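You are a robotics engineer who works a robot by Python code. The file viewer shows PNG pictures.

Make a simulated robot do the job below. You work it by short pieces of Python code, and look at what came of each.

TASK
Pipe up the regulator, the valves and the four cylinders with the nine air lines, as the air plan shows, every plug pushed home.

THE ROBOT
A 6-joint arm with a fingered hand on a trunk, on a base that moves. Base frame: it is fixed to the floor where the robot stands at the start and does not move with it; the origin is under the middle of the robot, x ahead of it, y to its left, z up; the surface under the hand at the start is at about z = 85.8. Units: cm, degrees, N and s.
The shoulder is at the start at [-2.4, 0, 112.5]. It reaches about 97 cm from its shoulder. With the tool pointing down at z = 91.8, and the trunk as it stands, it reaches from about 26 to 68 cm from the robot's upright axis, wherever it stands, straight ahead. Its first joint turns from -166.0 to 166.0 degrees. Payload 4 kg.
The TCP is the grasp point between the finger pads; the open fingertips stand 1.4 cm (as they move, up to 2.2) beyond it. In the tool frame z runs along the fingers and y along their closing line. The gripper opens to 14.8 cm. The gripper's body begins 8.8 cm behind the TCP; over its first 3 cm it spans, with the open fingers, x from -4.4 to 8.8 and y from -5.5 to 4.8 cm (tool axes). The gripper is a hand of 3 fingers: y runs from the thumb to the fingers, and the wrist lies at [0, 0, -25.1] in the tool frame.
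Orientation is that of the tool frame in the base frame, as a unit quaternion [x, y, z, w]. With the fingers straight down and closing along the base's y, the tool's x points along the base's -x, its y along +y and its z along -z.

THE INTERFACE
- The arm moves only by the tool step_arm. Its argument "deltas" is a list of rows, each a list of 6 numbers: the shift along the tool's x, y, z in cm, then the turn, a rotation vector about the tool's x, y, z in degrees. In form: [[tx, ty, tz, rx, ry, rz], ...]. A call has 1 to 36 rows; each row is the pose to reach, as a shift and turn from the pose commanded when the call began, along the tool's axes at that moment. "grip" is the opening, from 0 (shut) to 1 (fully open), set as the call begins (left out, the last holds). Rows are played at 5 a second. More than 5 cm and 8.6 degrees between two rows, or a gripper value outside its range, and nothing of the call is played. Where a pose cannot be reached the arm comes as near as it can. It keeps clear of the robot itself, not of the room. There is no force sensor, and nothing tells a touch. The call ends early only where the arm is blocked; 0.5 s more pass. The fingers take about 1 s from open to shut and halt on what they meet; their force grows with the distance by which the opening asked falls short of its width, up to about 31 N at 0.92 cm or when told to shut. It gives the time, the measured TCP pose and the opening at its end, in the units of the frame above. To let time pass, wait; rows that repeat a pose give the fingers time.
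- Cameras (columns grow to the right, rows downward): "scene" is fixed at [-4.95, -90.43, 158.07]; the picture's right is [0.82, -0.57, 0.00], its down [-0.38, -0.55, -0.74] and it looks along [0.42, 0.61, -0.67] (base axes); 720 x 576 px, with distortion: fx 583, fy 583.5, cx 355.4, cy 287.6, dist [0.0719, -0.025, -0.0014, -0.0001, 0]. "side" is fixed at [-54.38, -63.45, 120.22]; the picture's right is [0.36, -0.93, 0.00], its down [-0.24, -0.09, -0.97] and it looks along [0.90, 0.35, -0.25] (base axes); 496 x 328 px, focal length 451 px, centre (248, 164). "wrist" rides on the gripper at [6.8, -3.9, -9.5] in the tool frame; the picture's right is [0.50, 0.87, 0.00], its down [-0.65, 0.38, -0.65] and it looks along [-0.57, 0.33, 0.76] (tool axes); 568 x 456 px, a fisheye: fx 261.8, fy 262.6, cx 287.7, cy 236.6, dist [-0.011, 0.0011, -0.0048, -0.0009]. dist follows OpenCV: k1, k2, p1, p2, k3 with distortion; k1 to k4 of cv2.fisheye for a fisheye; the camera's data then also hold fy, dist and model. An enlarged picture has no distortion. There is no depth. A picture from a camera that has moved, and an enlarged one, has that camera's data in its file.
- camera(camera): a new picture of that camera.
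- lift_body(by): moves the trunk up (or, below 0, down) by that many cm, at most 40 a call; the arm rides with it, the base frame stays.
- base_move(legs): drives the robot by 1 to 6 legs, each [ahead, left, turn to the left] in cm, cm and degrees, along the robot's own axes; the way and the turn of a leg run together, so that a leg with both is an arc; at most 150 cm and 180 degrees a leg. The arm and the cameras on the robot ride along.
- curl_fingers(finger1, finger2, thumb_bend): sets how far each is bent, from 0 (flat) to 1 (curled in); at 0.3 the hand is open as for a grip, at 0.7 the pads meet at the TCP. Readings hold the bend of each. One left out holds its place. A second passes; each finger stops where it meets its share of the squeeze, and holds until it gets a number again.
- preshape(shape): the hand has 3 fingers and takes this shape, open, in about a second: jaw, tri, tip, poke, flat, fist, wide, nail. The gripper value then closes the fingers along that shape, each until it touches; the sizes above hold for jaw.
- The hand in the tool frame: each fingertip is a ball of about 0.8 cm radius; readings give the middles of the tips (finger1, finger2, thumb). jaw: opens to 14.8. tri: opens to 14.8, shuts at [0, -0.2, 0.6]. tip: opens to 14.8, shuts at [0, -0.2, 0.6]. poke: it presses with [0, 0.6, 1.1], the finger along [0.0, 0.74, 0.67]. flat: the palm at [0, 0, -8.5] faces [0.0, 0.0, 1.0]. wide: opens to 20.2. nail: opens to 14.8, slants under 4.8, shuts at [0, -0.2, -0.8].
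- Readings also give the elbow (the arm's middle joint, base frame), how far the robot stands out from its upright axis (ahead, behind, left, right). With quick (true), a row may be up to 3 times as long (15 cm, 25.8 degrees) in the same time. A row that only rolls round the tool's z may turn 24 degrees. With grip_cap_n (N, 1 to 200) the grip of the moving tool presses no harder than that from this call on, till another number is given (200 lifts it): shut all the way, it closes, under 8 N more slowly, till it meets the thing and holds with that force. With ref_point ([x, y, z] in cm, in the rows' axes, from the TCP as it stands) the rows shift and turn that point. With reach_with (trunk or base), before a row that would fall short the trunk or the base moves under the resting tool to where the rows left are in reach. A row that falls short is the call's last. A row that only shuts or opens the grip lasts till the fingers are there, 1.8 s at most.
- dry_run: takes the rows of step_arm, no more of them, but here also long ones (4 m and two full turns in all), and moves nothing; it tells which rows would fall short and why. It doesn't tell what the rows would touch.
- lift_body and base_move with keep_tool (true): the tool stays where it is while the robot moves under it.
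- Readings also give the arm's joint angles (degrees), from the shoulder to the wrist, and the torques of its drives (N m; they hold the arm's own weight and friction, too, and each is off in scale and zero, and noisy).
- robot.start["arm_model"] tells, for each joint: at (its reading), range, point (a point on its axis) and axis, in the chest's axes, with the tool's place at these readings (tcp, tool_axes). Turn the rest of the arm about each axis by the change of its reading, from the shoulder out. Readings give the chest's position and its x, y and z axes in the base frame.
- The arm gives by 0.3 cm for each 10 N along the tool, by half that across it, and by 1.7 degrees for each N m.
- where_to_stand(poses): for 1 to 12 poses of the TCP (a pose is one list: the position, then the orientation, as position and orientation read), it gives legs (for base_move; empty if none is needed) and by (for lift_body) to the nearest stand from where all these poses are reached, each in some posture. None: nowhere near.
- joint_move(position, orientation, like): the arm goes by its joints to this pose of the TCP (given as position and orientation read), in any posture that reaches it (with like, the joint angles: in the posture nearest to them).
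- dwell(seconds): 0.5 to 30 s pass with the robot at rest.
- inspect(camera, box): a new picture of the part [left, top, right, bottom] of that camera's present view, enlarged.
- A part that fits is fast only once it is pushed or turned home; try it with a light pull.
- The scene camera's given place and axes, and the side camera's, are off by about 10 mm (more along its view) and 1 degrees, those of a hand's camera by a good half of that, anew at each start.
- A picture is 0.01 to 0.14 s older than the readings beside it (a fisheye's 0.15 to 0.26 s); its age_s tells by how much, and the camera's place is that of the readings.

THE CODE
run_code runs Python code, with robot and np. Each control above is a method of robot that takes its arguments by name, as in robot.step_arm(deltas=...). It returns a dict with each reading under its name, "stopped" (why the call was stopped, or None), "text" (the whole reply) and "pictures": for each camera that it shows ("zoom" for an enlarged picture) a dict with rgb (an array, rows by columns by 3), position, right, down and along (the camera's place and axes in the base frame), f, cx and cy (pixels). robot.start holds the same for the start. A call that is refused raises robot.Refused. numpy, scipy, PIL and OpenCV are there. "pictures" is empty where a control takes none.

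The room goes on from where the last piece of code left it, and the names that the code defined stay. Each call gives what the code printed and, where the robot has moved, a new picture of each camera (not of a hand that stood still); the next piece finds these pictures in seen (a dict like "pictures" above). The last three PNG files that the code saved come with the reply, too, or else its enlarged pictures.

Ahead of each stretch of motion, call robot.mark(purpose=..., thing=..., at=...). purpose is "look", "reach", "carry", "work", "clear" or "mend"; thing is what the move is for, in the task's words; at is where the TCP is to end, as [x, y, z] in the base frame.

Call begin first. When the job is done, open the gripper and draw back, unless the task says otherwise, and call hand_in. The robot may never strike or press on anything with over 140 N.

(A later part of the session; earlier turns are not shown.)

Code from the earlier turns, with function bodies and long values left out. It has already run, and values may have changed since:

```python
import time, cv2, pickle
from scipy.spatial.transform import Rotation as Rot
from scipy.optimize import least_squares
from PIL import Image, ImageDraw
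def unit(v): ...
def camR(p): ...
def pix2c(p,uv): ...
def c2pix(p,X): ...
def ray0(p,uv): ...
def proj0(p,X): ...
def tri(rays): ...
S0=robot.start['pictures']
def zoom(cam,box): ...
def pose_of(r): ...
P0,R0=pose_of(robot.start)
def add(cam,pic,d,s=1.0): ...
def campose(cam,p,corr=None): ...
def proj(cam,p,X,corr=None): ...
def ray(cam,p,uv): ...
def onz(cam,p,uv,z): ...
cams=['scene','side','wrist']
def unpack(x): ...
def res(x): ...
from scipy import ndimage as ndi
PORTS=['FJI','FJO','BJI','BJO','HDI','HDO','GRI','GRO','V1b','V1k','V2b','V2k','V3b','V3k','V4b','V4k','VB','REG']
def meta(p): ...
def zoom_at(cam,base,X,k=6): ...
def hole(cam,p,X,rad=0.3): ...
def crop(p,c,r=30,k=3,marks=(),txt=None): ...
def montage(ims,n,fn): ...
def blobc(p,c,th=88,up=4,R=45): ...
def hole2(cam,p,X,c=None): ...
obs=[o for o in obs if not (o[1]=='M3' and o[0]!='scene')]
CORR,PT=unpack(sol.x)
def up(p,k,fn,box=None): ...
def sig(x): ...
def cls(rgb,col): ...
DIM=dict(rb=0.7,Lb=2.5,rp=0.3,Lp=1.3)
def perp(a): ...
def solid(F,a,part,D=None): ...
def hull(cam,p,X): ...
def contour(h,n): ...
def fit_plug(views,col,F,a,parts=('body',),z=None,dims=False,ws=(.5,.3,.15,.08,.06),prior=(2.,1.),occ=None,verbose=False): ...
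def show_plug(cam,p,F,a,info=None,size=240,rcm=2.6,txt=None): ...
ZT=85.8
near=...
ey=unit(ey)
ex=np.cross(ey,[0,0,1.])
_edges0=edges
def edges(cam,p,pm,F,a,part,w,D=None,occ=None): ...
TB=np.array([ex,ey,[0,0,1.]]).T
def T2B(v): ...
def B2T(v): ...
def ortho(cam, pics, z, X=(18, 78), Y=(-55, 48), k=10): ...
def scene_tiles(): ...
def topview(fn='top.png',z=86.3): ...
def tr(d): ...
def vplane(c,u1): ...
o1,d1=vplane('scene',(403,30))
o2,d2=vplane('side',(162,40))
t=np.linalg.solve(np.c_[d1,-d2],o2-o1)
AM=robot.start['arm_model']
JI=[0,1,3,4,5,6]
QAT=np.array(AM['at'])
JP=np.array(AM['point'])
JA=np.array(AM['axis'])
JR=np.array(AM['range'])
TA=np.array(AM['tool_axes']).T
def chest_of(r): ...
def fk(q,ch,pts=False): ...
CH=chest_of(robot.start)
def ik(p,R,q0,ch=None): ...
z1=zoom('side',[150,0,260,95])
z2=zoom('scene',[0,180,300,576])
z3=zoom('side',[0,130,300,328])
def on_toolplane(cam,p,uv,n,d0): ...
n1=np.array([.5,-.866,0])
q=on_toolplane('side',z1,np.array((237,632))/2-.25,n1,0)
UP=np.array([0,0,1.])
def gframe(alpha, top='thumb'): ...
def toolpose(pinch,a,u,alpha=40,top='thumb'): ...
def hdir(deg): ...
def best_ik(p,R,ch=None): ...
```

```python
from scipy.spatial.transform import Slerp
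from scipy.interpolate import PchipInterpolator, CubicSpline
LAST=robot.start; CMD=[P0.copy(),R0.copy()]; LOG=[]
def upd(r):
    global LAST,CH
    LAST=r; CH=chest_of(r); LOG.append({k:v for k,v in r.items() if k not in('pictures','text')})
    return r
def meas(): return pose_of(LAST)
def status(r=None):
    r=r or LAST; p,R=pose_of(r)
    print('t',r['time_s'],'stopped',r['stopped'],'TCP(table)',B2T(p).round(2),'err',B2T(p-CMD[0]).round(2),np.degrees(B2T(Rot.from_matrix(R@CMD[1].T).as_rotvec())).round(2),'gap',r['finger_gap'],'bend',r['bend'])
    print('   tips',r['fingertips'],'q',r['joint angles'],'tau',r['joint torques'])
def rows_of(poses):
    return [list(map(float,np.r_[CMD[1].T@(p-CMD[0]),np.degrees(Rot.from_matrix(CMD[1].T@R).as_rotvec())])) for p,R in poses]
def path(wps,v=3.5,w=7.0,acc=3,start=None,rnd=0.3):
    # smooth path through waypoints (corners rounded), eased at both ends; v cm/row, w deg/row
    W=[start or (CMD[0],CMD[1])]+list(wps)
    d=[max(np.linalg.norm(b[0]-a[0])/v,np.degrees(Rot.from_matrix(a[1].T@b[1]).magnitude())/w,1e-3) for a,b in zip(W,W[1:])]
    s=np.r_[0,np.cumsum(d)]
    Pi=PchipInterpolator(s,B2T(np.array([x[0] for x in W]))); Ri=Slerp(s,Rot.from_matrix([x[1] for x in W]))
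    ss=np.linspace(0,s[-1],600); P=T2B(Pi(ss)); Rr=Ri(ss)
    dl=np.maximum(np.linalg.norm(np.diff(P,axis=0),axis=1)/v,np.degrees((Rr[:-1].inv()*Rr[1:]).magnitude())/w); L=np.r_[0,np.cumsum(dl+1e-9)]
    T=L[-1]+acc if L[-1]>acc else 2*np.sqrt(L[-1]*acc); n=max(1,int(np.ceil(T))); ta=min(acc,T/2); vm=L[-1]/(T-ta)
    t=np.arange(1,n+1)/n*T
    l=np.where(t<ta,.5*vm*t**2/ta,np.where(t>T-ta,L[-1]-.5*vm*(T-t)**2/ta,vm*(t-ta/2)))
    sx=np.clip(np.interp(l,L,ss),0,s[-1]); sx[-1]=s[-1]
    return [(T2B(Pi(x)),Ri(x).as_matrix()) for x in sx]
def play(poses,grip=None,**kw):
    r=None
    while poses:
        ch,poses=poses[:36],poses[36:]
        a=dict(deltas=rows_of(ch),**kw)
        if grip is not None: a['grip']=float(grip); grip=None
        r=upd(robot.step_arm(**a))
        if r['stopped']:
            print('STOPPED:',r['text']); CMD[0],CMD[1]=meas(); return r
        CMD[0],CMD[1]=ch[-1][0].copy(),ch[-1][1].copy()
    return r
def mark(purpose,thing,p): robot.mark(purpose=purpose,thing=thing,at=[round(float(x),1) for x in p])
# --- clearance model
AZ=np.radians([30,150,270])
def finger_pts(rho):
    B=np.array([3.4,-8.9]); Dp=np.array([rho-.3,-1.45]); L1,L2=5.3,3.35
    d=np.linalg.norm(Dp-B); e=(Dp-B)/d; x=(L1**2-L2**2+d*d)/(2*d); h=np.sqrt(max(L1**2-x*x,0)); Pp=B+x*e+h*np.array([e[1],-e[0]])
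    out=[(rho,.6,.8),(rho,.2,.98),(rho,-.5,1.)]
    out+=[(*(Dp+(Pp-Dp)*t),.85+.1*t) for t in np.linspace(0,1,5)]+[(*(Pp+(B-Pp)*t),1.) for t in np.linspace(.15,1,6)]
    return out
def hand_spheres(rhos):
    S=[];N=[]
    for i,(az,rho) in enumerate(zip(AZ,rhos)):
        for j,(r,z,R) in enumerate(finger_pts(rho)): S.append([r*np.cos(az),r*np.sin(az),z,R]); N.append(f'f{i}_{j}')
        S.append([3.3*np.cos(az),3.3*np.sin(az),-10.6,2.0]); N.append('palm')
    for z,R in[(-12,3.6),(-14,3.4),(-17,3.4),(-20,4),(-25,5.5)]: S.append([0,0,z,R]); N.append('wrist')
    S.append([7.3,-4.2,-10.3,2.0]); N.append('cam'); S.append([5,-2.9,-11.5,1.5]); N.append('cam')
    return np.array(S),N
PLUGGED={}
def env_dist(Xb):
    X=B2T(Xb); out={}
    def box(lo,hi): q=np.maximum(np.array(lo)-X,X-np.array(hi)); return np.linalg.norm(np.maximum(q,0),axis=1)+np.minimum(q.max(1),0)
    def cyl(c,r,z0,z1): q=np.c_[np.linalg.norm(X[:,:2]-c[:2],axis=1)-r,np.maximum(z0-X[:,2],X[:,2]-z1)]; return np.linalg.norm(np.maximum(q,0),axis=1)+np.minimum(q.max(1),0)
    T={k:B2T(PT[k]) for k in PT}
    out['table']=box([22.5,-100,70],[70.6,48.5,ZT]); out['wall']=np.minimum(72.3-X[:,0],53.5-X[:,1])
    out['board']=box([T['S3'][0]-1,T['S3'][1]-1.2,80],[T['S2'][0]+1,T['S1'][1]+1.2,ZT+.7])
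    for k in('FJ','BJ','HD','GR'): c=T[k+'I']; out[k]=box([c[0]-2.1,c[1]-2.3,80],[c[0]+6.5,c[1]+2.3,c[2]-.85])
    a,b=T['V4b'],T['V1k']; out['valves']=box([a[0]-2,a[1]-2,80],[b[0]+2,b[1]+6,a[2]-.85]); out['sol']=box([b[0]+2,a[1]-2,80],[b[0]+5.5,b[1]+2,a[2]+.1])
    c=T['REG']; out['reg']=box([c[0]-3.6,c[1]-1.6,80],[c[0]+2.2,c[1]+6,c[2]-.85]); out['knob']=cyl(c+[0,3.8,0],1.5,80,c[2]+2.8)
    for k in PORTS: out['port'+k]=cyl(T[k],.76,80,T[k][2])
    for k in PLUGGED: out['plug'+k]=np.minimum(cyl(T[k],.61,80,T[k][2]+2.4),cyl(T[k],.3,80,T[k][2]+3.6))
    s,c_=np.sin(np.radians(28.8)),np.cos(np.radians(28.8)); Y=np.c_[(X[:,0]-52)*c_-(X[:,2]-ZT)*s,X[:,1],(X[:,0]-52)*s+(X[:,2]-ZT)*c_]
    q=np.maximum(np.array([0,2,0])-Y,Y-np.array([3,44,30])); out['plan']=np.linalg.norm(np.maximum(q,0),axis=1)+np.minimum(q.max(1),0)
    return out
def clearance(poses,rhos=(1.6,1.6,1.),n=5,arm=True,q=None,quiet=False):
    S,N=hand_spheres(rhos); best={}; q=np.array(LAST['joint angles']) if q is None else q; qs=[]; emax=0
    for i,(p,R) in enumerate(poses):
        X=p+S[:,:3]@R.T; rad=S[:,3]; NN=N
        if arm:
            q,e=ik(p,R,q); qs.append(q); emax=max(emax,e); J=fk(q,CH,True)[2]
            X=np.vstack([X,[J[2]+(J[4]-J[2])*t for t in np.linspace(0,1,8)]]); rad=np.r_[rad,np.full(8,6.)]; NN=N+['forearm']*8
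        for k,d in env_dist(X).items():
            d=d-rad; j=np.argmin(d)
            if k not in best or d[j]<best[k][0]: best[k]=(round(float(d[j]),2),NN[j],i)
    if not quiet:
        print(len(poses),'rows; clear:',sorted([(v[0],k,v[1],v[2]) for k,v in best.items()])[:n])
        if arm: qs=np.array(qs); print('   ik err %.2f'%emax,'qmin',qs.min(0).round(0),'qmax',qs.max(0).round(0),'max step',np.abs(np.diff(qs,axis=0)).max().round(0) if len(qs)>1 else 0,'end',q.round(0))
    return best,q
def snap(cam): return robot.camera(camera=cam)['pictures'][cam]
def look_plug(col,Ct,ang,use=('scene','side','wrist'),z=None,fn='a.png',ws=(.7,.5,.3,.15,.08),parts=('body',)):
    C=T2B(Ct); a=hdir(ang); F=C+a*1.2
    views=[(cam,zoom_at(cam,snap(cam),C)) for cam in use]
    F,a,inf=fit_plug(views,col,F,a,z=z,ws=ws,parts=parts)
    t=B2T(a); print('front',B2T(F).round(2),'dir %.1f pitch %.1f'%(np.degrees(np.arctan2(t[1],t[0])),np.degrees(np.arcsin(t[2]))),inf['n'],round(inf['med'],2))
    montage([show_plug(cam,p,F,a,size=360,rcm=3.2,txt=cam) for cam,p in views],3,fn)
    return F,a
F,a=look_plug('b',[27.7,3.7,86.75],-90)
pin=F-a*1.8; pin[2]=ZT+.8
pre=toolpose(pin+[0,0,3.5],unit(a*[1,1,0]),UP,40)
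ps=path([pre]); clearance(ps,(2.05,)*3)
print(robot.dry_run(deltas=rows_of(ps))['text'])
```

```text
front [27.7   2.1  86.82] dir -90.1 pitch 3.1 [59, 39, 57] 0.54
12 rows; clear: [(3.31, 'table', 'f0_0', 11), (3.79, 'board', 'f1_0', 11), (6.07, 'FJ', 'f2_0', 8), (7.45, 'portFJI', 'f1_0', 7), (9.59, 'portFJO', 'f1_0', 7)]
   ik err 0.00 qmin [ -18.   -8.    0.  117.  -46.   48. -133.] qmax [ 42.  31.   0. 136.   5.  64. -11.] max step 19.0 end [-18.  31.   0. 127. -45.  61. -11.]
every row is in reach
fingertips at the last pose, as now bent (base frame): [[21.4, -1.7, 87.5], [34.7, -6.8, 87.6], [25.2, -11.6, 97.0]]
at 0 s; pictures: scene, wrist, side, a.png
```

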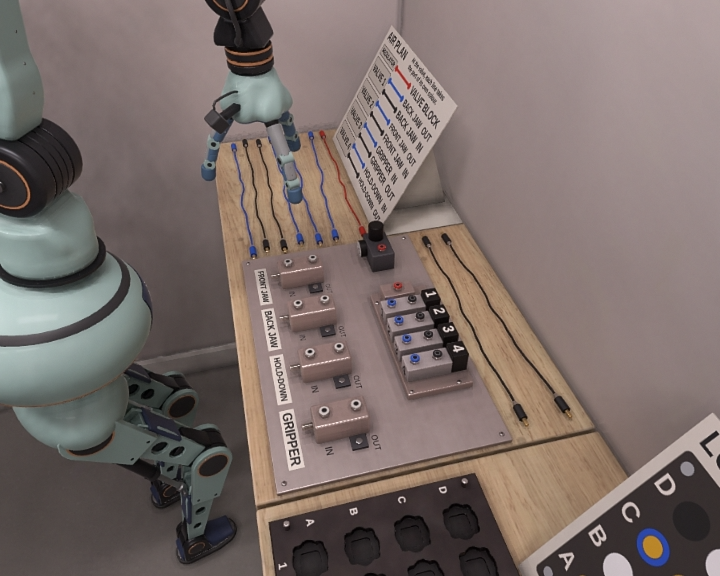

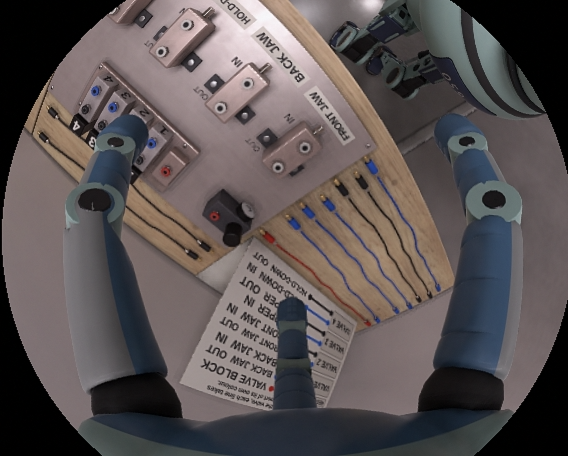

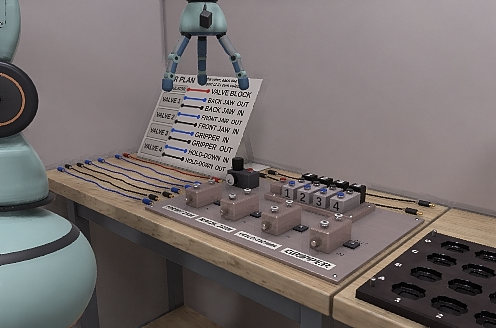

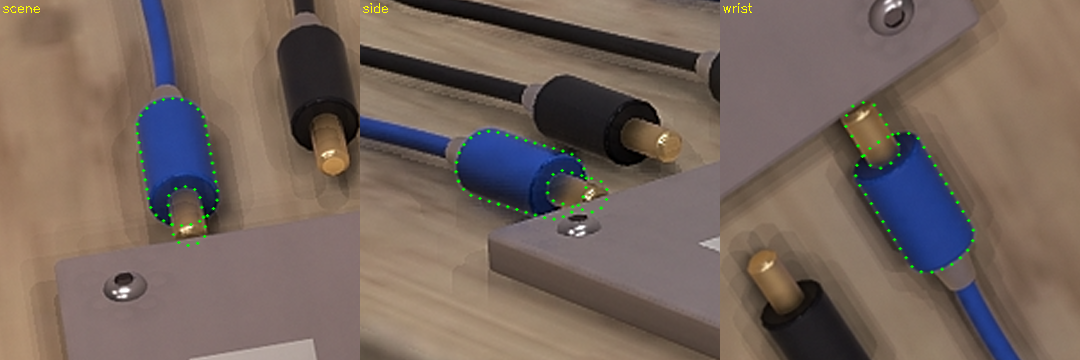

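```python
_cls0=cls
def cls(rgb,col):
    if col=='b':
        I=ndi.gaussian_filter(rgb.astype(float),(0.7,0.7,0)); R,G,B=I[...,0],I[...,1],I[...,2]
        return sig(((B+4)/(G+4)-1.68)/.09)*sig((B-R-14)/4)
    return _cls0(rgb,col)
WB=[S0['wrist']]
def snap(cam):
    if cam!='wrist': return S0[cam]
    return WB[0]
_upd0=upd
def upd(r):
    _upd0(r)
    if 'wrist' in r['pictures']: WB[0]=r['pictures']['wrist']
    else: WB[0]=robot.inspect(camera='wrist',box=[0,0,568,456])['pictures']['zoom'] and {**S0['wrist'],**{k:v for k,v in robot.inspect(camera='wrist',box=[200,150,400,350])['pictures']['zoom'].items() if k in('position','right','down','along')}}
    return r
F,a=look_plug('b',[27.7,3.3,86.75],-90)
pin=F-a*1.8; pin[2]=ZT+.8
pre=toolpose(pin+[0,0,3.5],unit(a*[1,1,0]),UP,40)
mark('reach','plug of the blue air line',pre[0]-[0,0,3.5])
r=play(path([pre],w=6),grip=2.5/14.8); status()
```

```text
front [27.7   2.06 86.79] dir -90.1 pitch 0.5 [60, 44, 62] 0.35
t 2.9 stopped None TCP(table) [27.83  3.63 91.05] err [ 0.12 -0.19 -0.03] [ 0.02 -0.16  0.43] gap 2.43 bend [0.64, 0.64, 0.63]
   tips [[1.61, 0.99, 0.61], [-1.6, 1.07, 0.53], [0.06, -2.09, 0.65]] q [-17.4, 30.8, 0.0, 127.7, -46.1, 61.1, -11.2] tau [-0.62, -16.63, -0.32, -0.24, -0.14, 0.74, -0.07]
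at 3 s; pictures: scene, wrist, side, a.png
```

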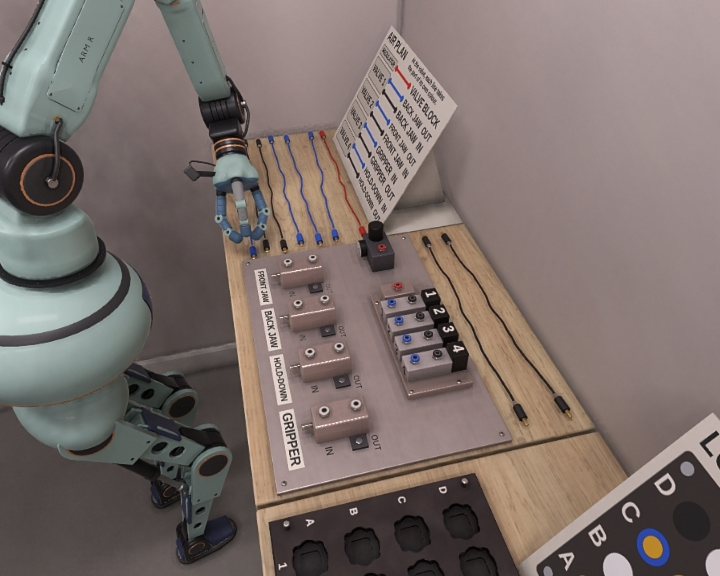

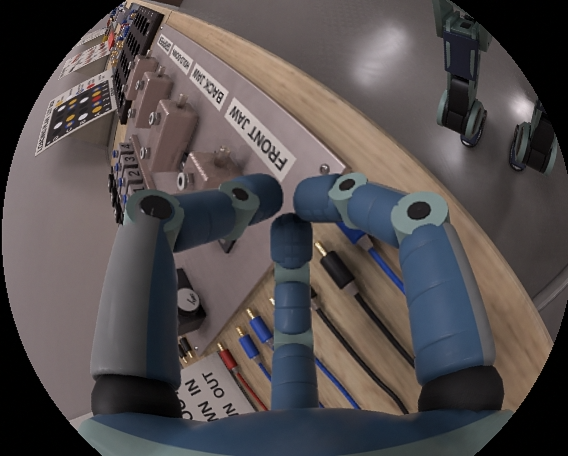

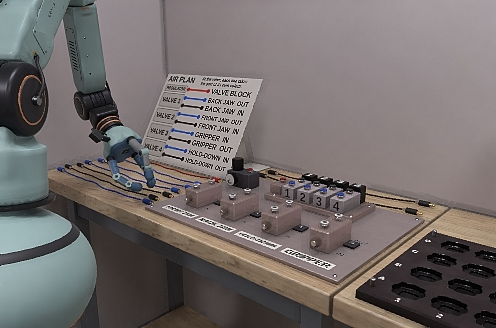

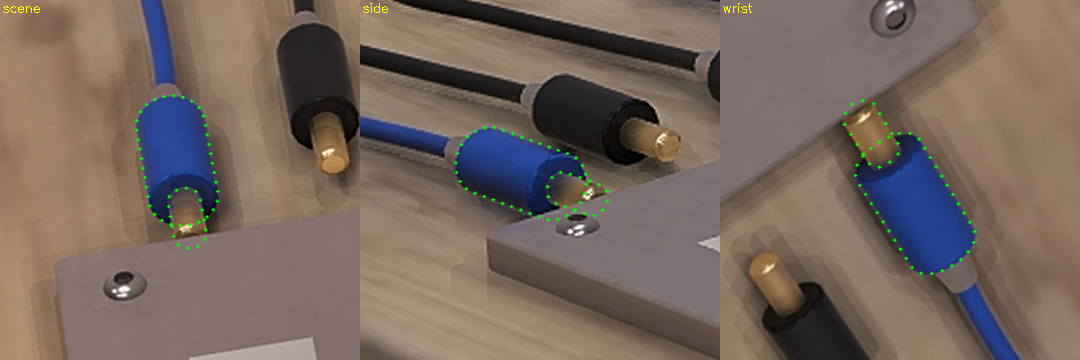

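```python
p,R=meas()
print({k:v for k,v in LAST.items() if k not in('pictures','text')})
w=WB[0]; print('cam in tool',(w['position']-p)@R, camR(w).T@R)
w0=S0['wrist']; print('cam in tool at start',(w0['position']-P0)@R0, camR(w0).T@R0)
tips=p+np.array(LAST['fingertips'])@R.T
ims=[]
V1={}
for cam in cams:
    z=zoom_at(cam,snap(cam),p-R[:,2]*(1 if cam!='wrist' else -.5),k=6 if cam!='wrist' else 4.5); V1[cam]=z
    c=proj(cam,z,p-R[:,2]*(1 if cam!='wrist' else -.5))[0]; o,Rc=campose(cam,z); sc=z['f']/((p-o)@Rc)[2]
    mk=[]
    for t in tips:
        d=unit(t-o); e1,e2=perp(d); th=np.arange(24)*np.pi/12
        mk.append((proj(cam,z,t+.8*(np.outer(np.cos(th),e1)+np.outer(np.sin(th),e2))),(0,255,0)))
    rr=(5.5 if cam!='wrist' else 3.3)*sc
    ims.append(crop(z,c,r=rr,k=300/rr,marks=mk))
montage(ims,3,'a.png')
ims=[]
for k in PORTS+['S1','S3']:
    z=zoom_at('wrist',snap('wrist'),PT[k]); c=proj('wrist',z,PT[k])[0]; V1[k]=z
    ims.append(crop(z,c,r=70,k=1,marks=[(c,(0,255,0))],txt=k))
montage(ims,7,'b.png')
```

```text
{'stopped': None, 'time_s': 2.9, 'position': [27.3, -6.5, 91.05], 'orientation': [0.162, 0.892, -0.416, -0.074], 'finger_gap': 2.43, 'shape': 'jaw', 'bend': [0.64, 0.64, 0.63], 'fingertips': [[1.61, 0.99, 0.61], [-1.6, 1.07, 0.53], [0.06, -2.09, 0.65]], 'joint angles': [-17.4, 30.8, 0.0, 127.7, -46.1, 61.1, -11.2], 'joint torques': [-0.62, -16.63, -0.32, -0.24, -0.14, 0.74, -0.07], 'elbow': [22.53, 6.6, 139.65], "joints allow a turn about the tool's z of": [180.0, -160.0], 'trunk travel left (down, up)': [-27.5, 4.2], 'robot x, y, heading': [0.02, -0.08, -0.2], 'stands out': [40.1, 27.8, 35.6, 26.0], 'chest position': [-5.38, -0.05, 112.98], 'chest axes': [[0.9912, 0.0, -0.1322], [0.0, 1.0, 0.0001], [0.1322, -0.0001, 0.9912]]}
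cam in tool [ 6.773 -3.758 -9.441] [[ 0.499  0.867 -0.001]
 [-0.657  0.377 -0.653]
 [-0.565  0.326  0.758]]
cam in tool at start [ 6.861 -3.834 -9.506] [[ 0.501  0.865  0.001]
 [-0.653  0.379 -0.656]
 [-0.568  0.328  0.755]]
at 3 s; pictures: a.png, b.png
```

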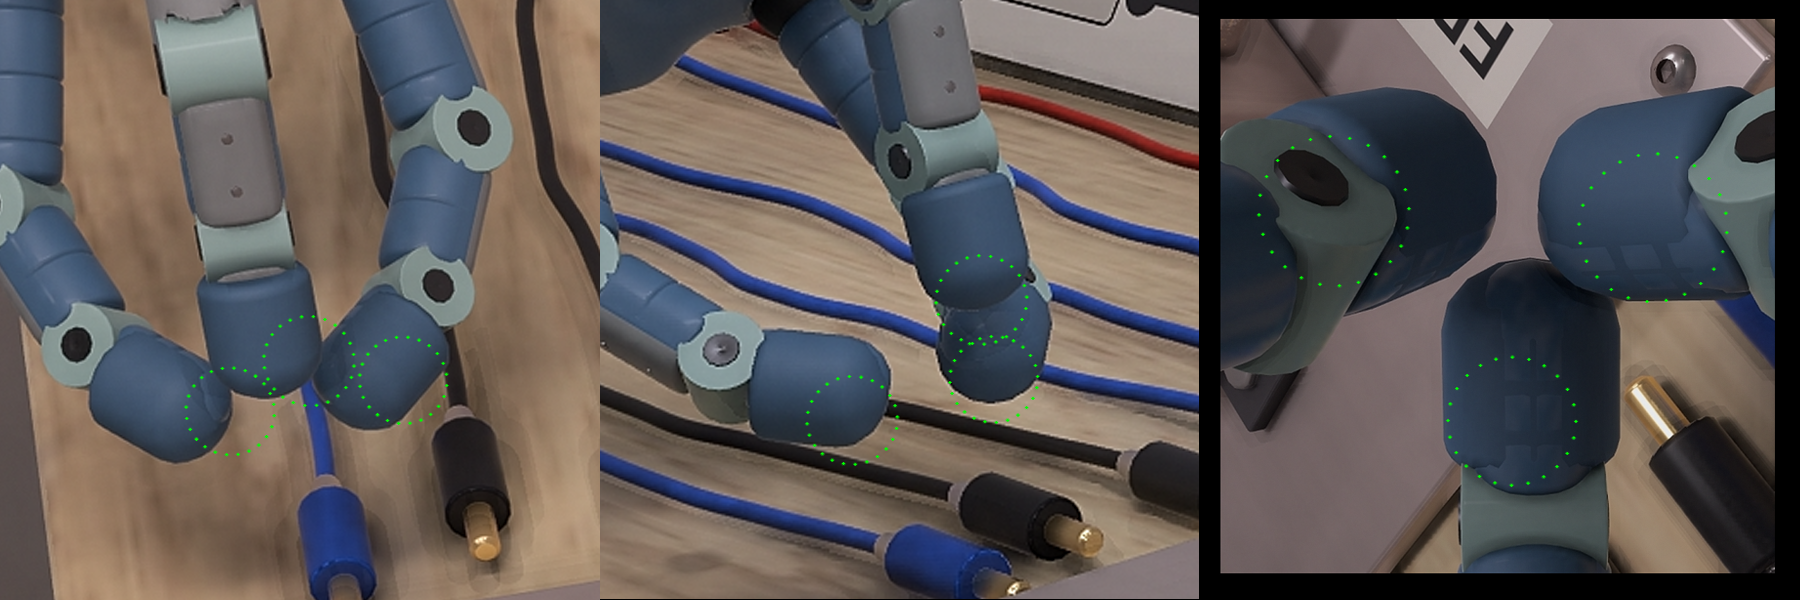

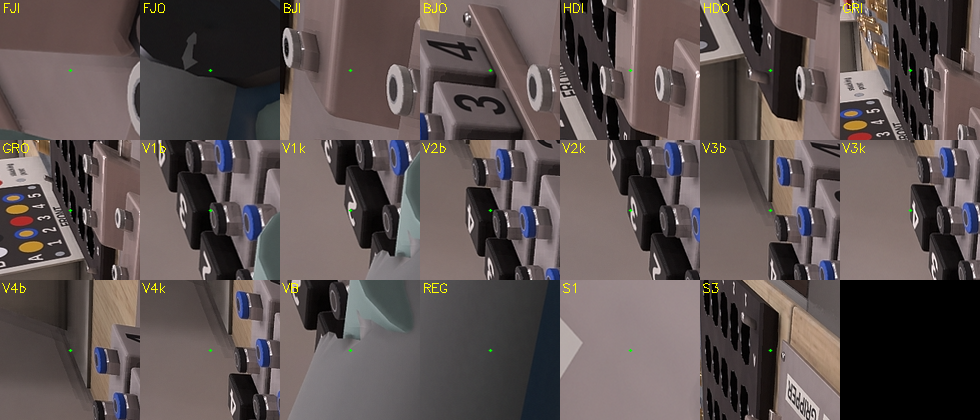

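```python
import os
print(os.listdir('.')[:8],len(os.listdir('.')))
im=Image.open('012_zoom.png'); print(im.info)
A2=zoom('scene',[195,165,295,255]); B2=zoom('side',[95,125,177,205]); C2=zoom('wrist',[110,110,470,400])
up(A2,1.6,'a.png'); up(B2,2,'b.png'); up(C2,2,'c.png')
```

```text
['now.json', '.link', 'h_wrist.png', '.new', 'a.png', 'h_side.png', 'top.png', '.mark'] 15
Traceback (most recent call last):
  File "code18", line 4, in <module>
    im=Image.open('012_zoom.png'); print(im.info)
FileNotFoundError: [Errno 2] No such file or directory: '012_zoom.png'
at 3 s; pictures: none, as the robot has not moved
```

```python
A2=zoom('scene',[195,165,295,255]); B2=zoom('side',[95,125,177,205]); C2=zoom('wrist',[110,110,470,400])
up(A2,1.6,'a.png'); up(B2,2,'b.png'); up(C2,2,'c.png')
```

```text
at 3 s; pictures: a.png, b.png, c.png
```

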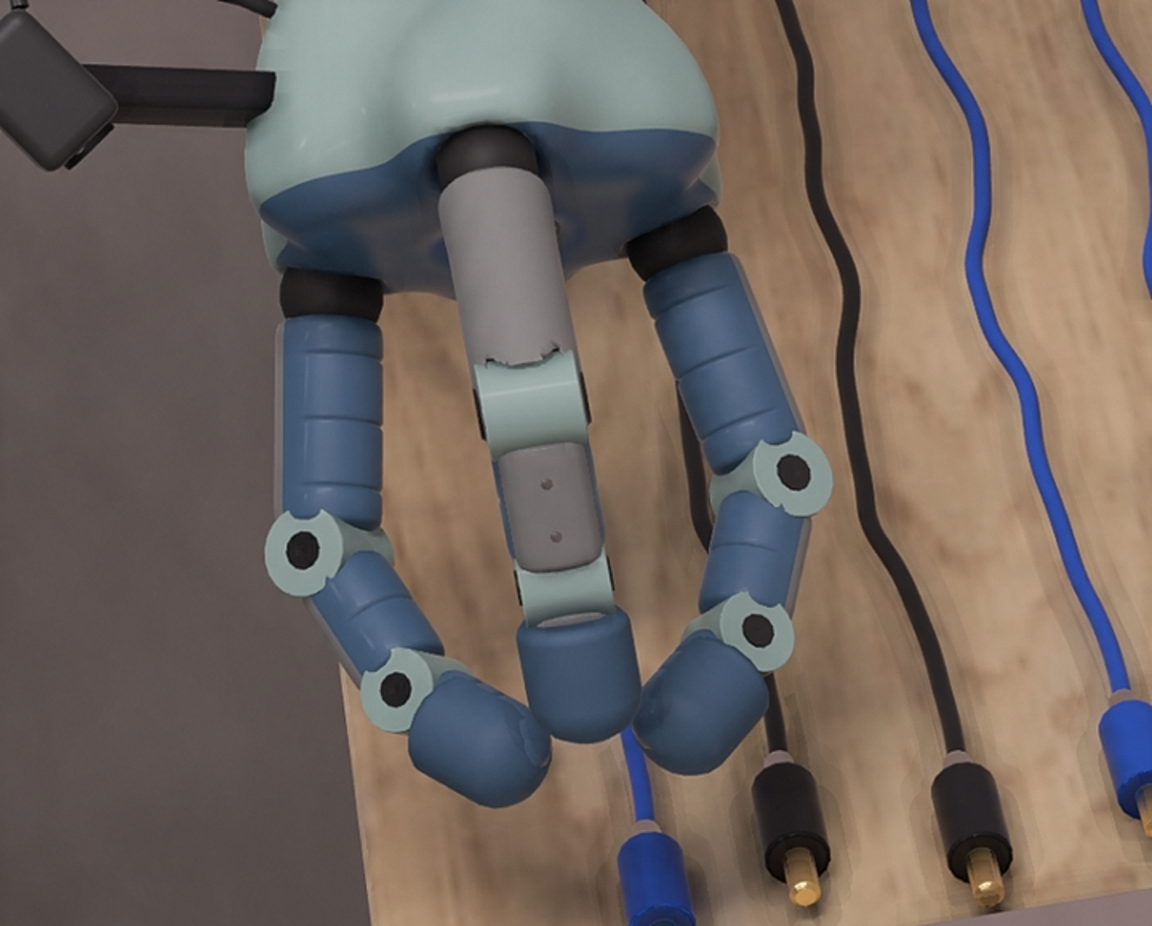

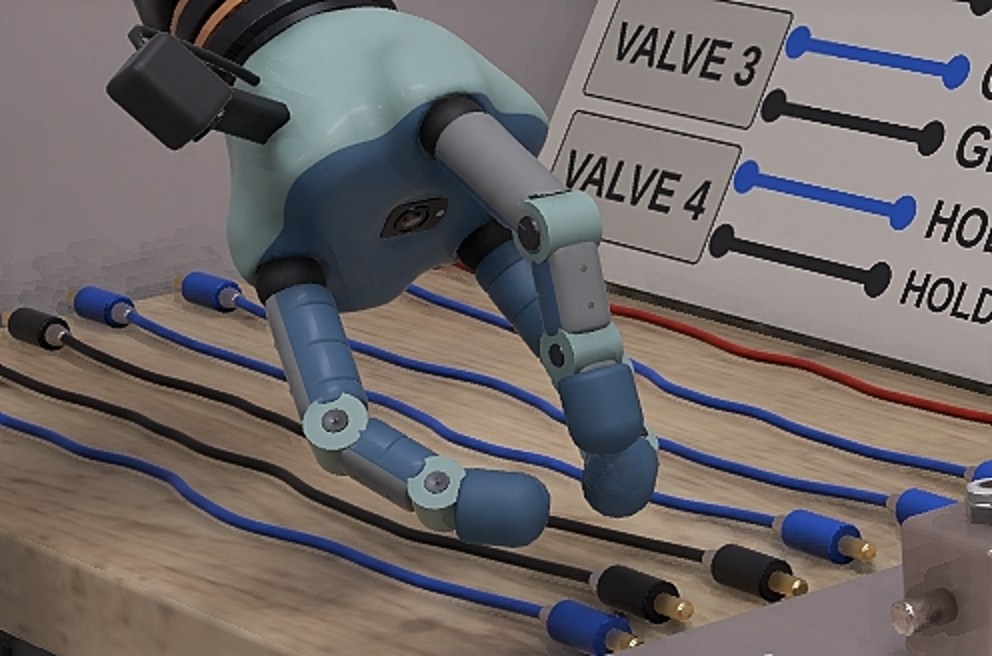

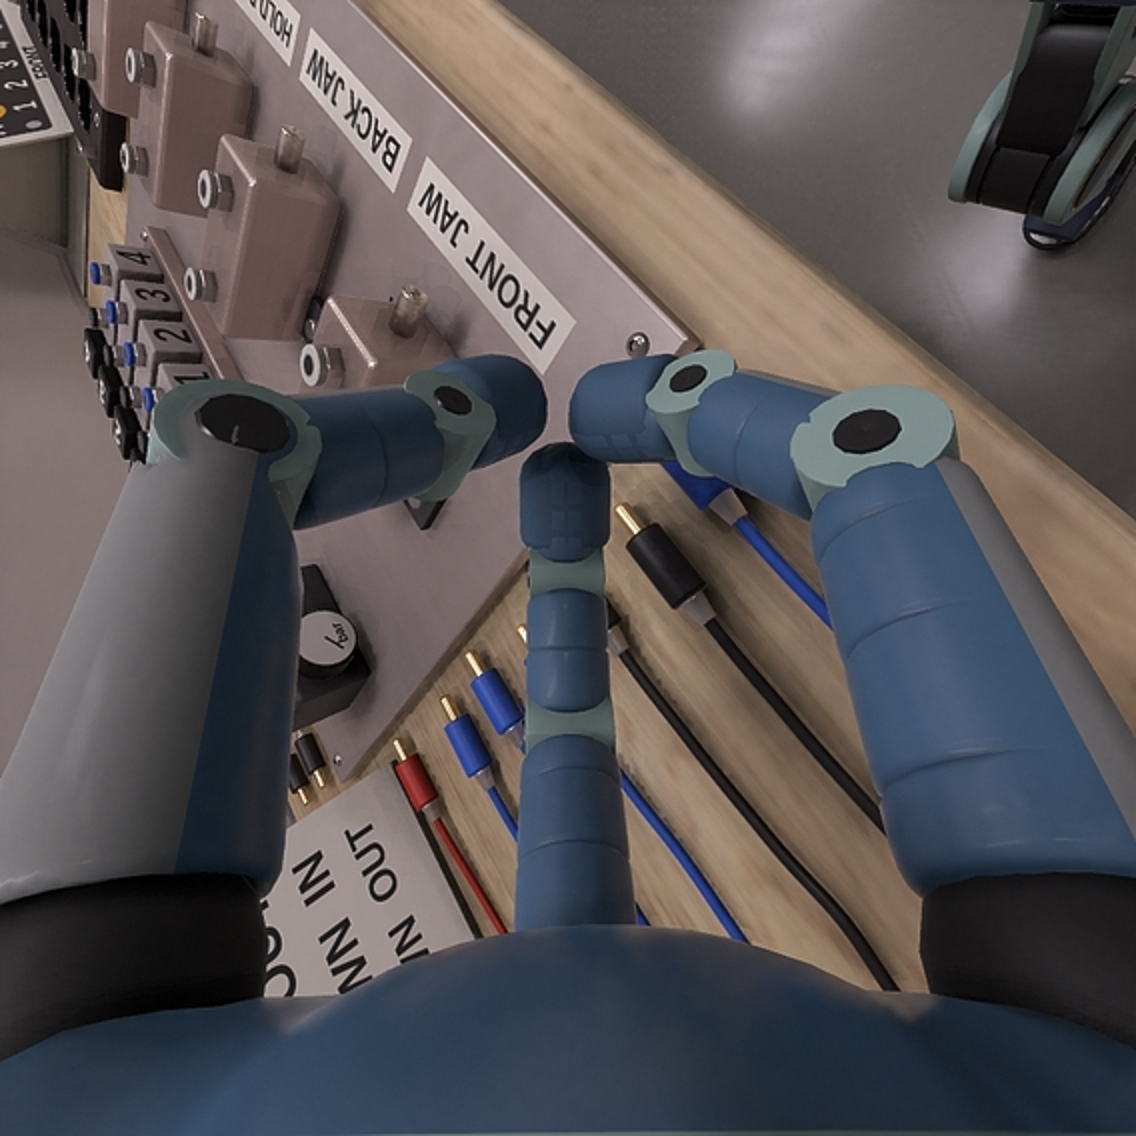

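```python
Z012=meta(zoom('scene',[180,60,340,220]))
# states: measured pose, wrist-camera pose reading, commanded pose
STATES=[dict(m=(P0,R0),w=(np.array(S0['wrist']['position']),camR(S0['wrist'])),c=(P0,R0)),
        dict(m=meas(),w=(np.array(WB[0]['position']),camR(WB[0])),c=(CMD[0].copy(),CMD[1].copy()))]
WN_t=np.array([6.82,-3.85,-9.48]); WN_R=camR(dict(right=[.5,.866,0],down=[-.655,.378,-.654],along=[-.5665,.327,.756]))
OB=[(cam,0,k,p,uv,s*.6) for cam,k,p,uv,s in obs]
def addo(cam,st,pic,d,k=1,s=1.):
    for n,uv in d.items(): OB.append((cam,st,n,meta(pic),(np.array(uv,float)+.5)/k-.5,s))
addo('wrist',1,C2,dict(S1=(638,343),FJI=(311,365),BJI=(205,188),BJO=(193,284),HDI=(133,65),HDO=(127,158),GRI=(78,61),S2=(338,760),V4b=(93,272),V3b=(109,312),V2b=(127,354)),2,.7)
addo('wrist',1,C2,{'@tP':(243,422),'@tD':(452,400),'@1D':(687,378),'@1P':(866,431)},2,.7)
addo('scene',1,A2,{'@1P':(302,549),'@1D':(396,689),'@2P':(793,472),'@2D':(758,629),'@ta':(546,484),'@tb':(556,537)},1.6,.7)
addo('side',1,B2,{'@1P':(335,420),'@1D':(436,482),'@tP':(529,233),'@tD':(557,355),'@ta':(584,268),'@tb':(590,304)},2,.7)
addo('side',0,z1,{'@tP':(690,399),'@tD':(735,517),'@1P':(300,402),'@1D':(266,524)},2,.7)
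addo('scene',0,Z012,{'@1P':(190,304),'@1D':(177,379),'@tP':(431,361),'@tD':(458,448),'@2P':(472,214),'@2D':(491,272),'@ta':(469,387),'@tb':(474,413)},1,1.)
addo('wrist',0,S0['wrist'],{'@tP':(94,201),'@tD':(115,142),'@1D':(467,141),'@1P':(493,200)},1,.8)
FD={'1':(np.array([.866,.5,0]),np.array([.5,-.866,0])),'2':(np.array([-.866,.5,0]),np.array([-.5,-.866,0])),'t':(np.array([0,-1.,0]),np.array([1.,0,0]))}
BAX={}
def run_ba(verbose=True):
    global CORR,PT,WT,WR,TRUE
    pn=sorted({o[2] for o in OB if o[2][0]!='@'}); hn=sorted({(o[1],o[2]) for o in OB if o[2][0]=='@'})
    blocks=[('scene',6,CORR['scene']),('side',6,CORR['side']),('wx',6,np.zeros(6)),('hw',4,np.full(4,.85))]+[(('s',i),6,np.zeros(6)) for i in range(len(STATES))]+[(k,3,PT[k]) for k in pn]+[(k,2,np.array([4.,-3.])) for k in hn]
    idx={}; x0=[]; n=0
    for k,m,v in blocks: idx[k]=slice(n,n+m); n+=m; x0.append(BAX.get(k,v))
    x0=np.concatenate(x0)
    groups={}
    for j,o in enumerate(OB): groups.setdefault((o[0],o[1] if o[0]=='wrist' else -1),[]).append(j)
    dirs=np.array([pix2c(o[3],o[4])[0] for o in OB])
    # angular scale of one pixel
    ang=np.array([np.linalg.norm(pix2c(o[3],o[4]+[.7,.7])[0]-d) *o[5] for o,d in zip(OB,dirs)])
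    E=np.array([perp(d) for d in dirs])
    def poses(x):
        T=[(s['m'][0]+x[idx['s',i]][3:],Rot.from_rotvec(x[idx['s',i]][:3]).as_matrix()@s['m'][1]) for i,s in enumerate(STATES)]
        wx=x[idx['wx']]; return T,WN_t+wx[3:],WN_R@Rot.from_rotvec(wx[:3]).as_matrix()
    def f(x,split=False):
        T,wt,wR=poses(x); C={c:x[idx[c]] for c in('scene','side')}; hw=x[idx['hw']]
        X=np.zeros((len(OB),3))
        for j,o in enumerate(OB):
            k=o[2]
            if k[0]=='@':
                rad,nn=FD[k[1]]; rz=x[idx[o[1],k]]; w_={'P':0,'D':1}.get(k[2]); w_=0 if w_ is None else hw[w_+2*(k[1]=='t')]
                X[j]=T[o[1]][0]+T[o[1]][1]@(rad*rz[0]+nn*w_+[0,0,rz[1]])
            else: X[j]=x[idx[k]]
        D=np.zeros_like(X)
        for (cam,st),js in groups.items():
            if cam=='wrist': o_,R_=T[st][0]+T[st][1]@wt,T[st][1]@wR
            else: o_,R_=campose(cam,S0[cam],C)
            D[js]=unit((X[js]-o_)@R_)
        r0=np.einsum('nij,nj->ni',E,D)/ang[:,None]
        if split: return r0
        r=[r0.ravel()]
        for c in C: r+=[C[c][:3]/np.radians(.8),C[c][3:]/np.array([.9,.9,1.4])]
        wx=x[idx['wx']]; r+=[wx[:3]/np.radians(.5),wx[3:]/.55,(hw-.85)/.15]
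        for (p,R),s in zip(T,STATES):
            r+=[(p-s['m'][0])/.08,Rot.from_matrix(R@s['m'][1].T).as_rotvec()/np.radians(.2)]
            r+=[(p+R@WN_t-s['w'][0])/.1,Rot.from_matrix(R@WN_R@s['w'][1].T).as_rotvec()/np.radians(.25)]
        for grp in (PORTS[:8],PORTS[8:16],['S1','S2','S3','S4']):
            zz=np.array([x[idx[k]][2] for k in grp]); r.append((zz-zz.mean())/.01)
        for st in {h[0] for h in hn}:
            for jn in 'PD':
                v=[x[idx[st,'@'+fn+jn]] for fn in '12t' if (st,'@'+fn+jn) in idx]
                if len(v)>1: r.append((np.array(v)-np.mean(v,0)).ravel()/.06)
        if 'M3' in idx: r.append(np.array([x[idx['M3']][2]-x[idx['M4']][2]])/.02)
        return np.concatenate(r)
    s=least_squares(f,x0,loss='soft_l1',f_scale=2.,x_scale='jac',max_nfev=60)
    for k in idx: BAX[k]=s.x[idx[k]]
    CORR={**CORR,'scene':BAX['scene'],'side':BAX['side']}; PT={**PT,**{k:BAX[k] for k in pn}}
    TRUE,WT,WR=poses(s.x); r0=f(s.x,True)
    if verbose:
        print('rms',np.sqrt((r0**2).mean()),'worst',[(OB[j][0],OB[j][1],OB[j][2],r0[j].round(1)) for j in np.argsort(-np.abs(r0).max(1))[:5]])
        for c in('scene','side','wx'): print(c,np.degrees(BAX[c][:3]),BAX[c][3:])
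        for i in range(len(STATES)): print('state',i,'true-meas',B2T(BAX['s',i][3:]),np.degrees(B2T(BAX['s',i][:3])),'true-cmd',B2T(TRUE[i][0]-STATES[i]['c'][0]),np.degrees(B2T(Rot.from_matrix(TRUE[i][1]@STATES[i]['c'][1].T).as_rotvec())))
    return hn
hn=run_ba()
print(BAX['hw']); 
for h in hn: print(h,BAX[h])
for k in ['FJI','FJO','GRI','V1b','V1k','V4b','REG','VB','S1','S2','S3','S4']: print(k,B2T(PT[k]))
```

```text
rms 5.480335188895798 worst [('wrist', 1, 'GRI', array([-67.6,  39.7])), ('wrist', 1, '@1D', array([ -9. , -14.6])), ('wrist', 1, '@1P', array([-1. , -4.8])), ('side', 1, '@tD', array([4.6, 3.2])), ('side', 1, '@1D', array([-3.1, -3.4]))]
scene [-0.664 -0.218  0.961] [ 0.207  1.165 -2.55 ]
side [-0.016  0.331  0.295] [-0.616  0.084 -1.521]
wx [ 0.267 -0.205  0.523] [-0.817  0.161 -0.057]
state 0 true-meas [-0.001 -0.014 -0.044] [ 0.09  -0.116  0.065] true-cmd [-0.001 -0.014 -0.044] [ 0.09  -0.116  0.065]
state 1 true-meas [0.    0.03  0.026] [-0.116  0.157 -0.044] true-cmd [ 0.119 -0.159 -0.007] [-0.092 -0.001  0.385]
[0.963 0.91  0.999 0.845]
(0, '@1D') [ 7.874 -1.6  ]
(0, '@1P') [ 6.723 -4.794]
(0, '@2D') [ 7.788 -1.601]
(0, '@2P') [ 6.619 -4.783]
(0, '@tD') [ 7.898 -1.627]
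(0, '@tP') [ 6.684 -4.787]
(0, '@ta') [ 7.638 -3.823]
(0, '@tb') [ 7.825 -2.804]
(1, '@1D') [ 3.293 -0.835]
(1, '@1P') [ 4.718 -3.932]
(1, '@2D') [ 3.461 -0.873]
(1, '@2P') [ 4.875 -3.951]
(1, '@tD') [ 2.825 -1.319]
(1, '@tP') [ 5.092 -3.969]
(1, '@ta') [ 5.102 -2.571]
(1, '@tb') [ 4.471 -1.766]
FJI [34.22  -6.713 90.849]
FJO [38.819 -6.761 90.855]
GRI [ 33.859 -40.298  90.852]
V1b [ 49.352 -21.875  90.974]
V1k [ 52.946 -21.916  90.977]
V4b [ 49.209 -34.474  90.974]
REG [51.912 -7.007 90.768]
VB [ 51.798 -17.504  90.373]
S1 [27.049  0.583 85.893]
S2 [58.813  0.387 85.892]
S3 [ 26.68  -46.952  85.893]
S4 [ 58.257 -47.291  85.892]
at 3 s; pictures: 157_zoom.png
```

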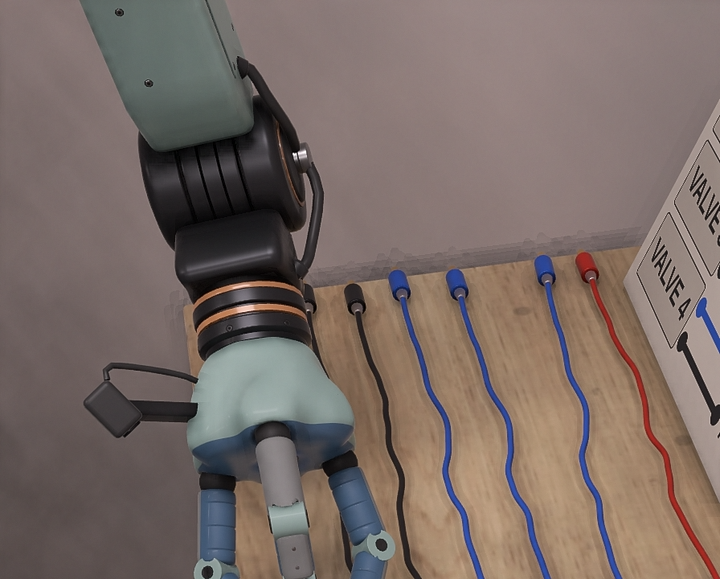

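```python
OB=[o for o in OB if not(o[0]=='wrist' and o[1]==1 and o[2]=='GRI')]
for h in hn:
    if h[0]==1 and h[1][2]=='D': BAX[h]=np.array([3.4,-.85])
t0=time.time(); hn=run_ba(False); hn=run_ba(); print(time.time()-t0)
print(BAX['hw']); 
for h in hn: print(h,BAX[h])
for k in ['FJI','FJO','GRI','V1b','V1k','V4b','REG','VB','S1','S2','S3','S4']: print(k,B2T(PT[k]))
```

```text
rms 1.4429552512088168 worst [('wrist', 1, '@1D', array([ -8.5, -14.7])), ('side', 1, '@tD', array([4.5, 2.9])), ('wrist', 1, '@1P', array([-0.7, -4.5])), ('side', 1, '@1D', array([-3.4, -3.8])), ('wrist', 0, '@tD', array([ 2.9, -2.2]))]
scene [-0.668 -0.177  0.989] [ 0.131  1.198 -2.532]
side [-0.014  0.38   0.305] [-0.7    0.132 -1.515]
wx [ 0.228 -0.221  0.547] [-0.809  0.163 -0.002]
state 0 true-meas [-0.006 -0.014 -0.041] [ 0.053 -0.101  0.044] true-cmd [-0.006 -0.014 -0.041] [ 0.053 -0.101  0.044]
state 1 true-meas [0.007 0.031 0.021] [-0.079  0.155 -0.003] true-cmd [ 0.126 -0.158 -0.012] [-0.055 -0.003  0.426]
1.4267642498016357
[0.97  0.906 1.012 0.853]
(0, '@1D') [ 7.875 -1.55 ]
(0, '@1P') [ 6.724 -4.747]
(0, '@2D') [ 7.792 -1.553]
(0, '@2P') [ 6.615 -4.74 ]
(0, '@tD') [ 7.898 -1.576]
(0, '@tP') [ 6.682 -4.736]
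(0, '@ta') [ 7.625 -3.765]
(0, '@tb') [ 7.813 -2.746]
(1, '@1D') [ 3.291 -0.803]
(1, '@1P') [ 4.712 -3.892]
(1, '@2D') [ 3.467 -0.836]
(1, '@2P') [ 4.879 -3.909]
(1, '@tD') [ 2.823 -1.279]
(1, '@tP') [ 5.088 -3.925]
(1, '@ta') [ 5.07  -2.548]
(1, '@tb') [ 4.44  -1.743]
FJI [34.22  -6.716 90.805]
FJO [38.82  -6.767 90.81 ]
GRI [ 33.829 -40.299  90.808]
V1b [ 49.34  -21.889  90.93 ]
V1k [ 52.934 -21.934  90.933]
V4b [ 49.187 -34.487  90.93 ]
REG [51.913 -7.025 90.724]
VB [ 51.79  -17.521  90.329]
S1 [27.054  0.563 85.858]
S2 [58.832  0.376 85.858]
S3 [ 26.641 -46.952  85.858]
S4 [ 58.22  -47.315  85.858]
at 3 s; pictures: none, as the robot has not moved
```

```python
import inspect as _i
def run_ba(verbose=True):
    global CORR,PT,WT,WR,TRUE
    pn=sorted({o[2] for o in OB if o[2][0]!='@'}); hn=sorted({(o[1],o[2]) for o in OB if o[2][0]=='@'})
    blocks=[('scene',6,CORR['scene']),('side',6,CORR['side']),('wx',6,np.zeros(6)),('hw',4,np.full(4,.85))]+[(('s',i),6,np.zeros(6)) for i in range(len(STATES))]+[(k,3,PT[k]) for k in pn]+[(k,3,np.array([4.,-3.,0])) for k in hn]
    idx={}; x0=[]; n=0
    for k,m,v in blocks: idx[k]=slice(n,n+m); n+=m; x0.append(np.r_[BAX.get(k,v),0][:m])
    x0=np.concatenate(x0)
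    groups={}
    for j,o in enumerate(OB): groups.setdefault((o[0],o[1] if o[0]=='wrist' else -1),[]).append(j)
    dirs=np.array([pix2c(o[3],o[4])[0] for o in OB])
    ang=np.array([np.linalg.norm(pix2c(o[3],o[4]+[.7,.7])[0]-d) *o[5] for o,d in zip(OB,dirs)])
    E=np.array([perp(d) for d in dirs])
    def poses(x):
        T=[(s['m'][0]+x[idx['s',i]][3:],Rot.from_rotvec(x[idx['s',i]][:3]).as_matrix()@s['m'][1]) for i,s in enumerate(STATES)]
        wx=x[idx['wx']]; return T,WN_t+wx[3:],WN_R@Rot.from_rotvec(wx[:3]).as_matrix()
    def f(x,split=False):
        T,wt,wR=poses(x); C={c:x[idx[c]] for c in('scene','side')}; hw=x[idx['hw']]
        X=np.zeros((len(OB),3))
        for j,o in enumerate(OB):
            k=o[2]
            if k[0]=='@':
                rad,nn=FD[k[1]]; rz=x[idx[o[1],k]]; w_={'P':0,'D':1}.get(k[2]); w_=0 if w_ is None else hw[w_+2*(k[1]=='t')]
                X[j]=T[o[1]][0]+T[o[1]][1]@(rad*rz[0]+nn*(w_+rz[2])+[0,0,rz[1]])
            else: X[j]=x[idx[k]]
        D=np.zeros_like(X)
        for (cam,st),js in groups.items():
            if cam=='wrist': o_,R_=T[st][0]+T[st][1]@wt,T[st][1]@wR
            else: o_,R_=campose(cam,S0[cam],C)
            D[js]=unit((X[js]-o_)@R_)
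        r0=np.einsum('nij,nj->ni',E,D)/ang[:,None]
        if split: return r0
        r=[r0.ravel()]
        for c in C: r+=[C[c][:3]/np.radians(.8),C[c][3:]/np.array([.9,.9,1.4])]
        wx=x[idx['wx']]; r+=[wx[:3]/np.radians(.5),wx[3:]/.55,(hw-.85)/.15]
        for (p,R),s in zip(T,STATES):
            r+=[(p-s['m'][0])/.08,Rot.from_matrix(R@s['m'][1].T).as_rotvec()/np.radians(.2)]
            r+=[(p+R@WN_t-s['w'][0])/.1,Rot.from_matrix(R@WN_R@s['w'][1].T).as_rotvec()/np.radians(.25)]
        for grp in (PORTS[:8],PORTS[8:16],['S1','S2','S3','S4']):
            zz=np.array([x[idx[k]][2] for k in grp]); r.append((zz-zz.mean())/.01)
        for st in {h[0] for h in hn}:
            for jn in 'PD':
                v=[x[idx[st,'@'+fn+jn]][:2] for fn in ('12t' if st==0 else '12') if (st,'@'+fn+jn) in idx]
                if len(v)>1: r.append((np.array(v)-np.mean(v,0)).ravel()/.1)
        r.append(np.array([x[idx[h]][2]/(.08 if h[0]==0 else .5) for h in hn]))
        if 'M3' in idx: r.append(np.array([x[idx['M3']][2]-x[idx['M4']][2]])/.02)
        return np.concatenate(r)
    s=least_squares(f,x0,loss='soft_l1',f_scale=2.,x_scale='jac',max_nfev=100)
    for k in idx: BAX[k]=s.x[idx[k]]
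    CORR={**CORR,'scene':BAX['scene'],'side':BAX['side']}; PT={**PT,**{k:BAX[k] for k in pn}}
    TRUE,WT,WR=poses(s.x); r0=f(s.x,True)
    if verbose:
        print('rms',np.sqrt((r0**2).mean()),'worst',[(OB[j][0],OB[j][1],OB[j][2],r0[j].round(1)) for j in np.argsort(-np.abs(r0).max(1))[:5]])
        for c in('scene','side','wx'): print(c,np.degrees(BAX[c][:3]),BAX[c][3:])
        for i in range(len(STATES)): print('state',i,'true-meas',B2T(BAX['s',i][3:]),np.degrees(B2T(BAX['s',i][:3])),'true-cmd',B2T(TRUE[i][0]-STATES[i]['c'][0]),np.degrees(B2T(Rot.from_matrix(TRUE[i][1]@STATES[i]['c'][1].T).as_rotvec())))
    return hn
hn=run_ba()
print(BAX['hw']); 
for h in hn: print(h,BAX[h])
for k in ['FJI','FJO','GRI','V1b','V1k','V4b','REG','VB','S1','S2','S3','S4']: print(k,B2T(PT[k]))
```

```text
rms 1.3090799591301487 worst [('wrist', 1, '@1D', array([ -5.5, -16.2])), ('side', 1, '@tD', array([4.7, 1.8])), ('wrist', 1, 'BJI', array([ 0.9, -1.9])), ('side', 1, '@1D', array([-1. , -1.8])), ('wrist', 1, '@tD', array([0.5, 1.8]))]
scene [-0.641 -0.174  0.92 ] [ 0.322  1.153 -3.179]
side [0.013 0.326 0.276] [-0.46   0.011 -2.018]
wx [ 0.147 -0.098  0.461] [-0.811  0.07  -0.348]
state 0 true-meas [ 0.065 -0.04  -0.079] [-0.001 -0.064 -0.048] true-cmd [ 0.065 -0.04  -0.079] [-0.001 -0.064 -0.048]
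state 1 true-meas [-0.063  0.055  0.055] [-0.014  0.123 -0.068] true-cmd [ 0.055 -0.134  0.021] [ 0.01  -0.035  0.362]
[0.951 0.908 0.969 0.886]
(0, '@1D') [ 7.886 -1.84   0.058]
(0, '@1P') [ 6.73  -5.049  0.054]
(0, '@2D') [ 7.852 -1.832 -0.047]
(0, '@2P') [ 6.682 -5.027 -0.034]
(0, '@tD') [ 8.004 -1.892  0.017]
(0, '@tP') [ 6.764 -5.058  0.036]
(0, '@ta') [ 7.745 -4.092 -0.   ]
(0, '@tb') [ 7.937 -3.072  0.   ]
(1, '@1D') [ 3.252 -0.908 -0.187]
(1, '@1P') [ 4.669 -4.011 -0.098]
(1, '@2D') [ 3.362 -0.797  0.497]
(1, '@2P') [ 4.783 -3.896  0.472]
(1, '@tD') [ 2.831 -1.377 -0.261]
(1, '@tP') [ 5.214 -4.064 -0.154]
(1, '@ta') [ 5.136 -2.64  -0.16 ]
(1, '@tb') [ 4.498 -1.831 -0.164]
FJI [34.344 -6.719 90.924]
FJO [38.97  -6.767 90.931]
GRI [ 33.977 -40.499  90.927]
V1b [ 49.558 -21.969  91.059]
V1k [ 53.172 -22.009  91.063]
V4b [ 49.414 -34.637  91.058]
REG [52.135 -7.017 90.855]
VB [ 52.018 -17.573  90.457]
S1 [27.107  0.661 85.923]
S2 [59.173  0.573 85.924]
S3 [ 26.769 -47.184  85.925]
S4 [ 58.53  -47.516  85.924]
at 3 s; pictures: none, as the robot has not moved
```

```python
def capX(st,k):
    rad,nn=FD[k[1]]; rz=BAX[st,k]; w_={'P':0,'D':1}.get(k[2]); w_=0 if w_ is None else BAX['hw'][w_+2*(k[1]=='t')]
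    return TRUE[st][0]+TRUE[st][1]@(rad*rz[0]+nn*(w_+rz[2])+[0,0,rz[1]])
def wproj(st,p,X):
    o_,R_=TRUE[st][0]+TRUE[st][1]@WT,TRUE[st][1]@WR; return c2pix(p,(np.atleast_2d(X)-o_)@R_)
def draw(p,k,pts,fn):
    im=cv2.resize(p['rgb'],None,fx=k,fy=k,interpolation=cv2.INTER_CUBIC)
    for n,q,col in pts:
        q=(q+.5)*k-.5; cv2.circle(im,(int(q[0]),int(q[1])),3,col,-1); cv2.putText(im,n,(int(q[0])+5,int(q[1])),0,.45,col,1)
    Image.fromarray(im).save(fn)
for cam,p,k,fn in(('wrist',C2,1.6,'a.png'),('side',B2,1.6,'b.png')):
    pts=[]
    for o in OB:
        if o[0]==cam and o[1]==1:
            X=capX(1,o[2]) if o[2][0]=='@' else PT[o[2]]
            q=wproj(1,p,X)[0] if cam=='wrist' else proj(cam,p,X)[0]
            pts+=[('',o[4],(255,0,0)),(o[2],q,(0,255,0))]
    draw(p,k,pts,fn)
print(meta(C2))
```

```text
{'position': array([22.62,  0.39, 99.98]), 'right': array([-0.27 ,  0.697, -0.664]), 'down': array([0.875, 0.465, 0.133]), 'along': array([ 0.402, -0.546, -0.736]), 'f': 280.1, 'cx': 278.1, 'cy': 246.1, 'age_s': 0.209}
at 3 s; pictures: a.png, b.png
```

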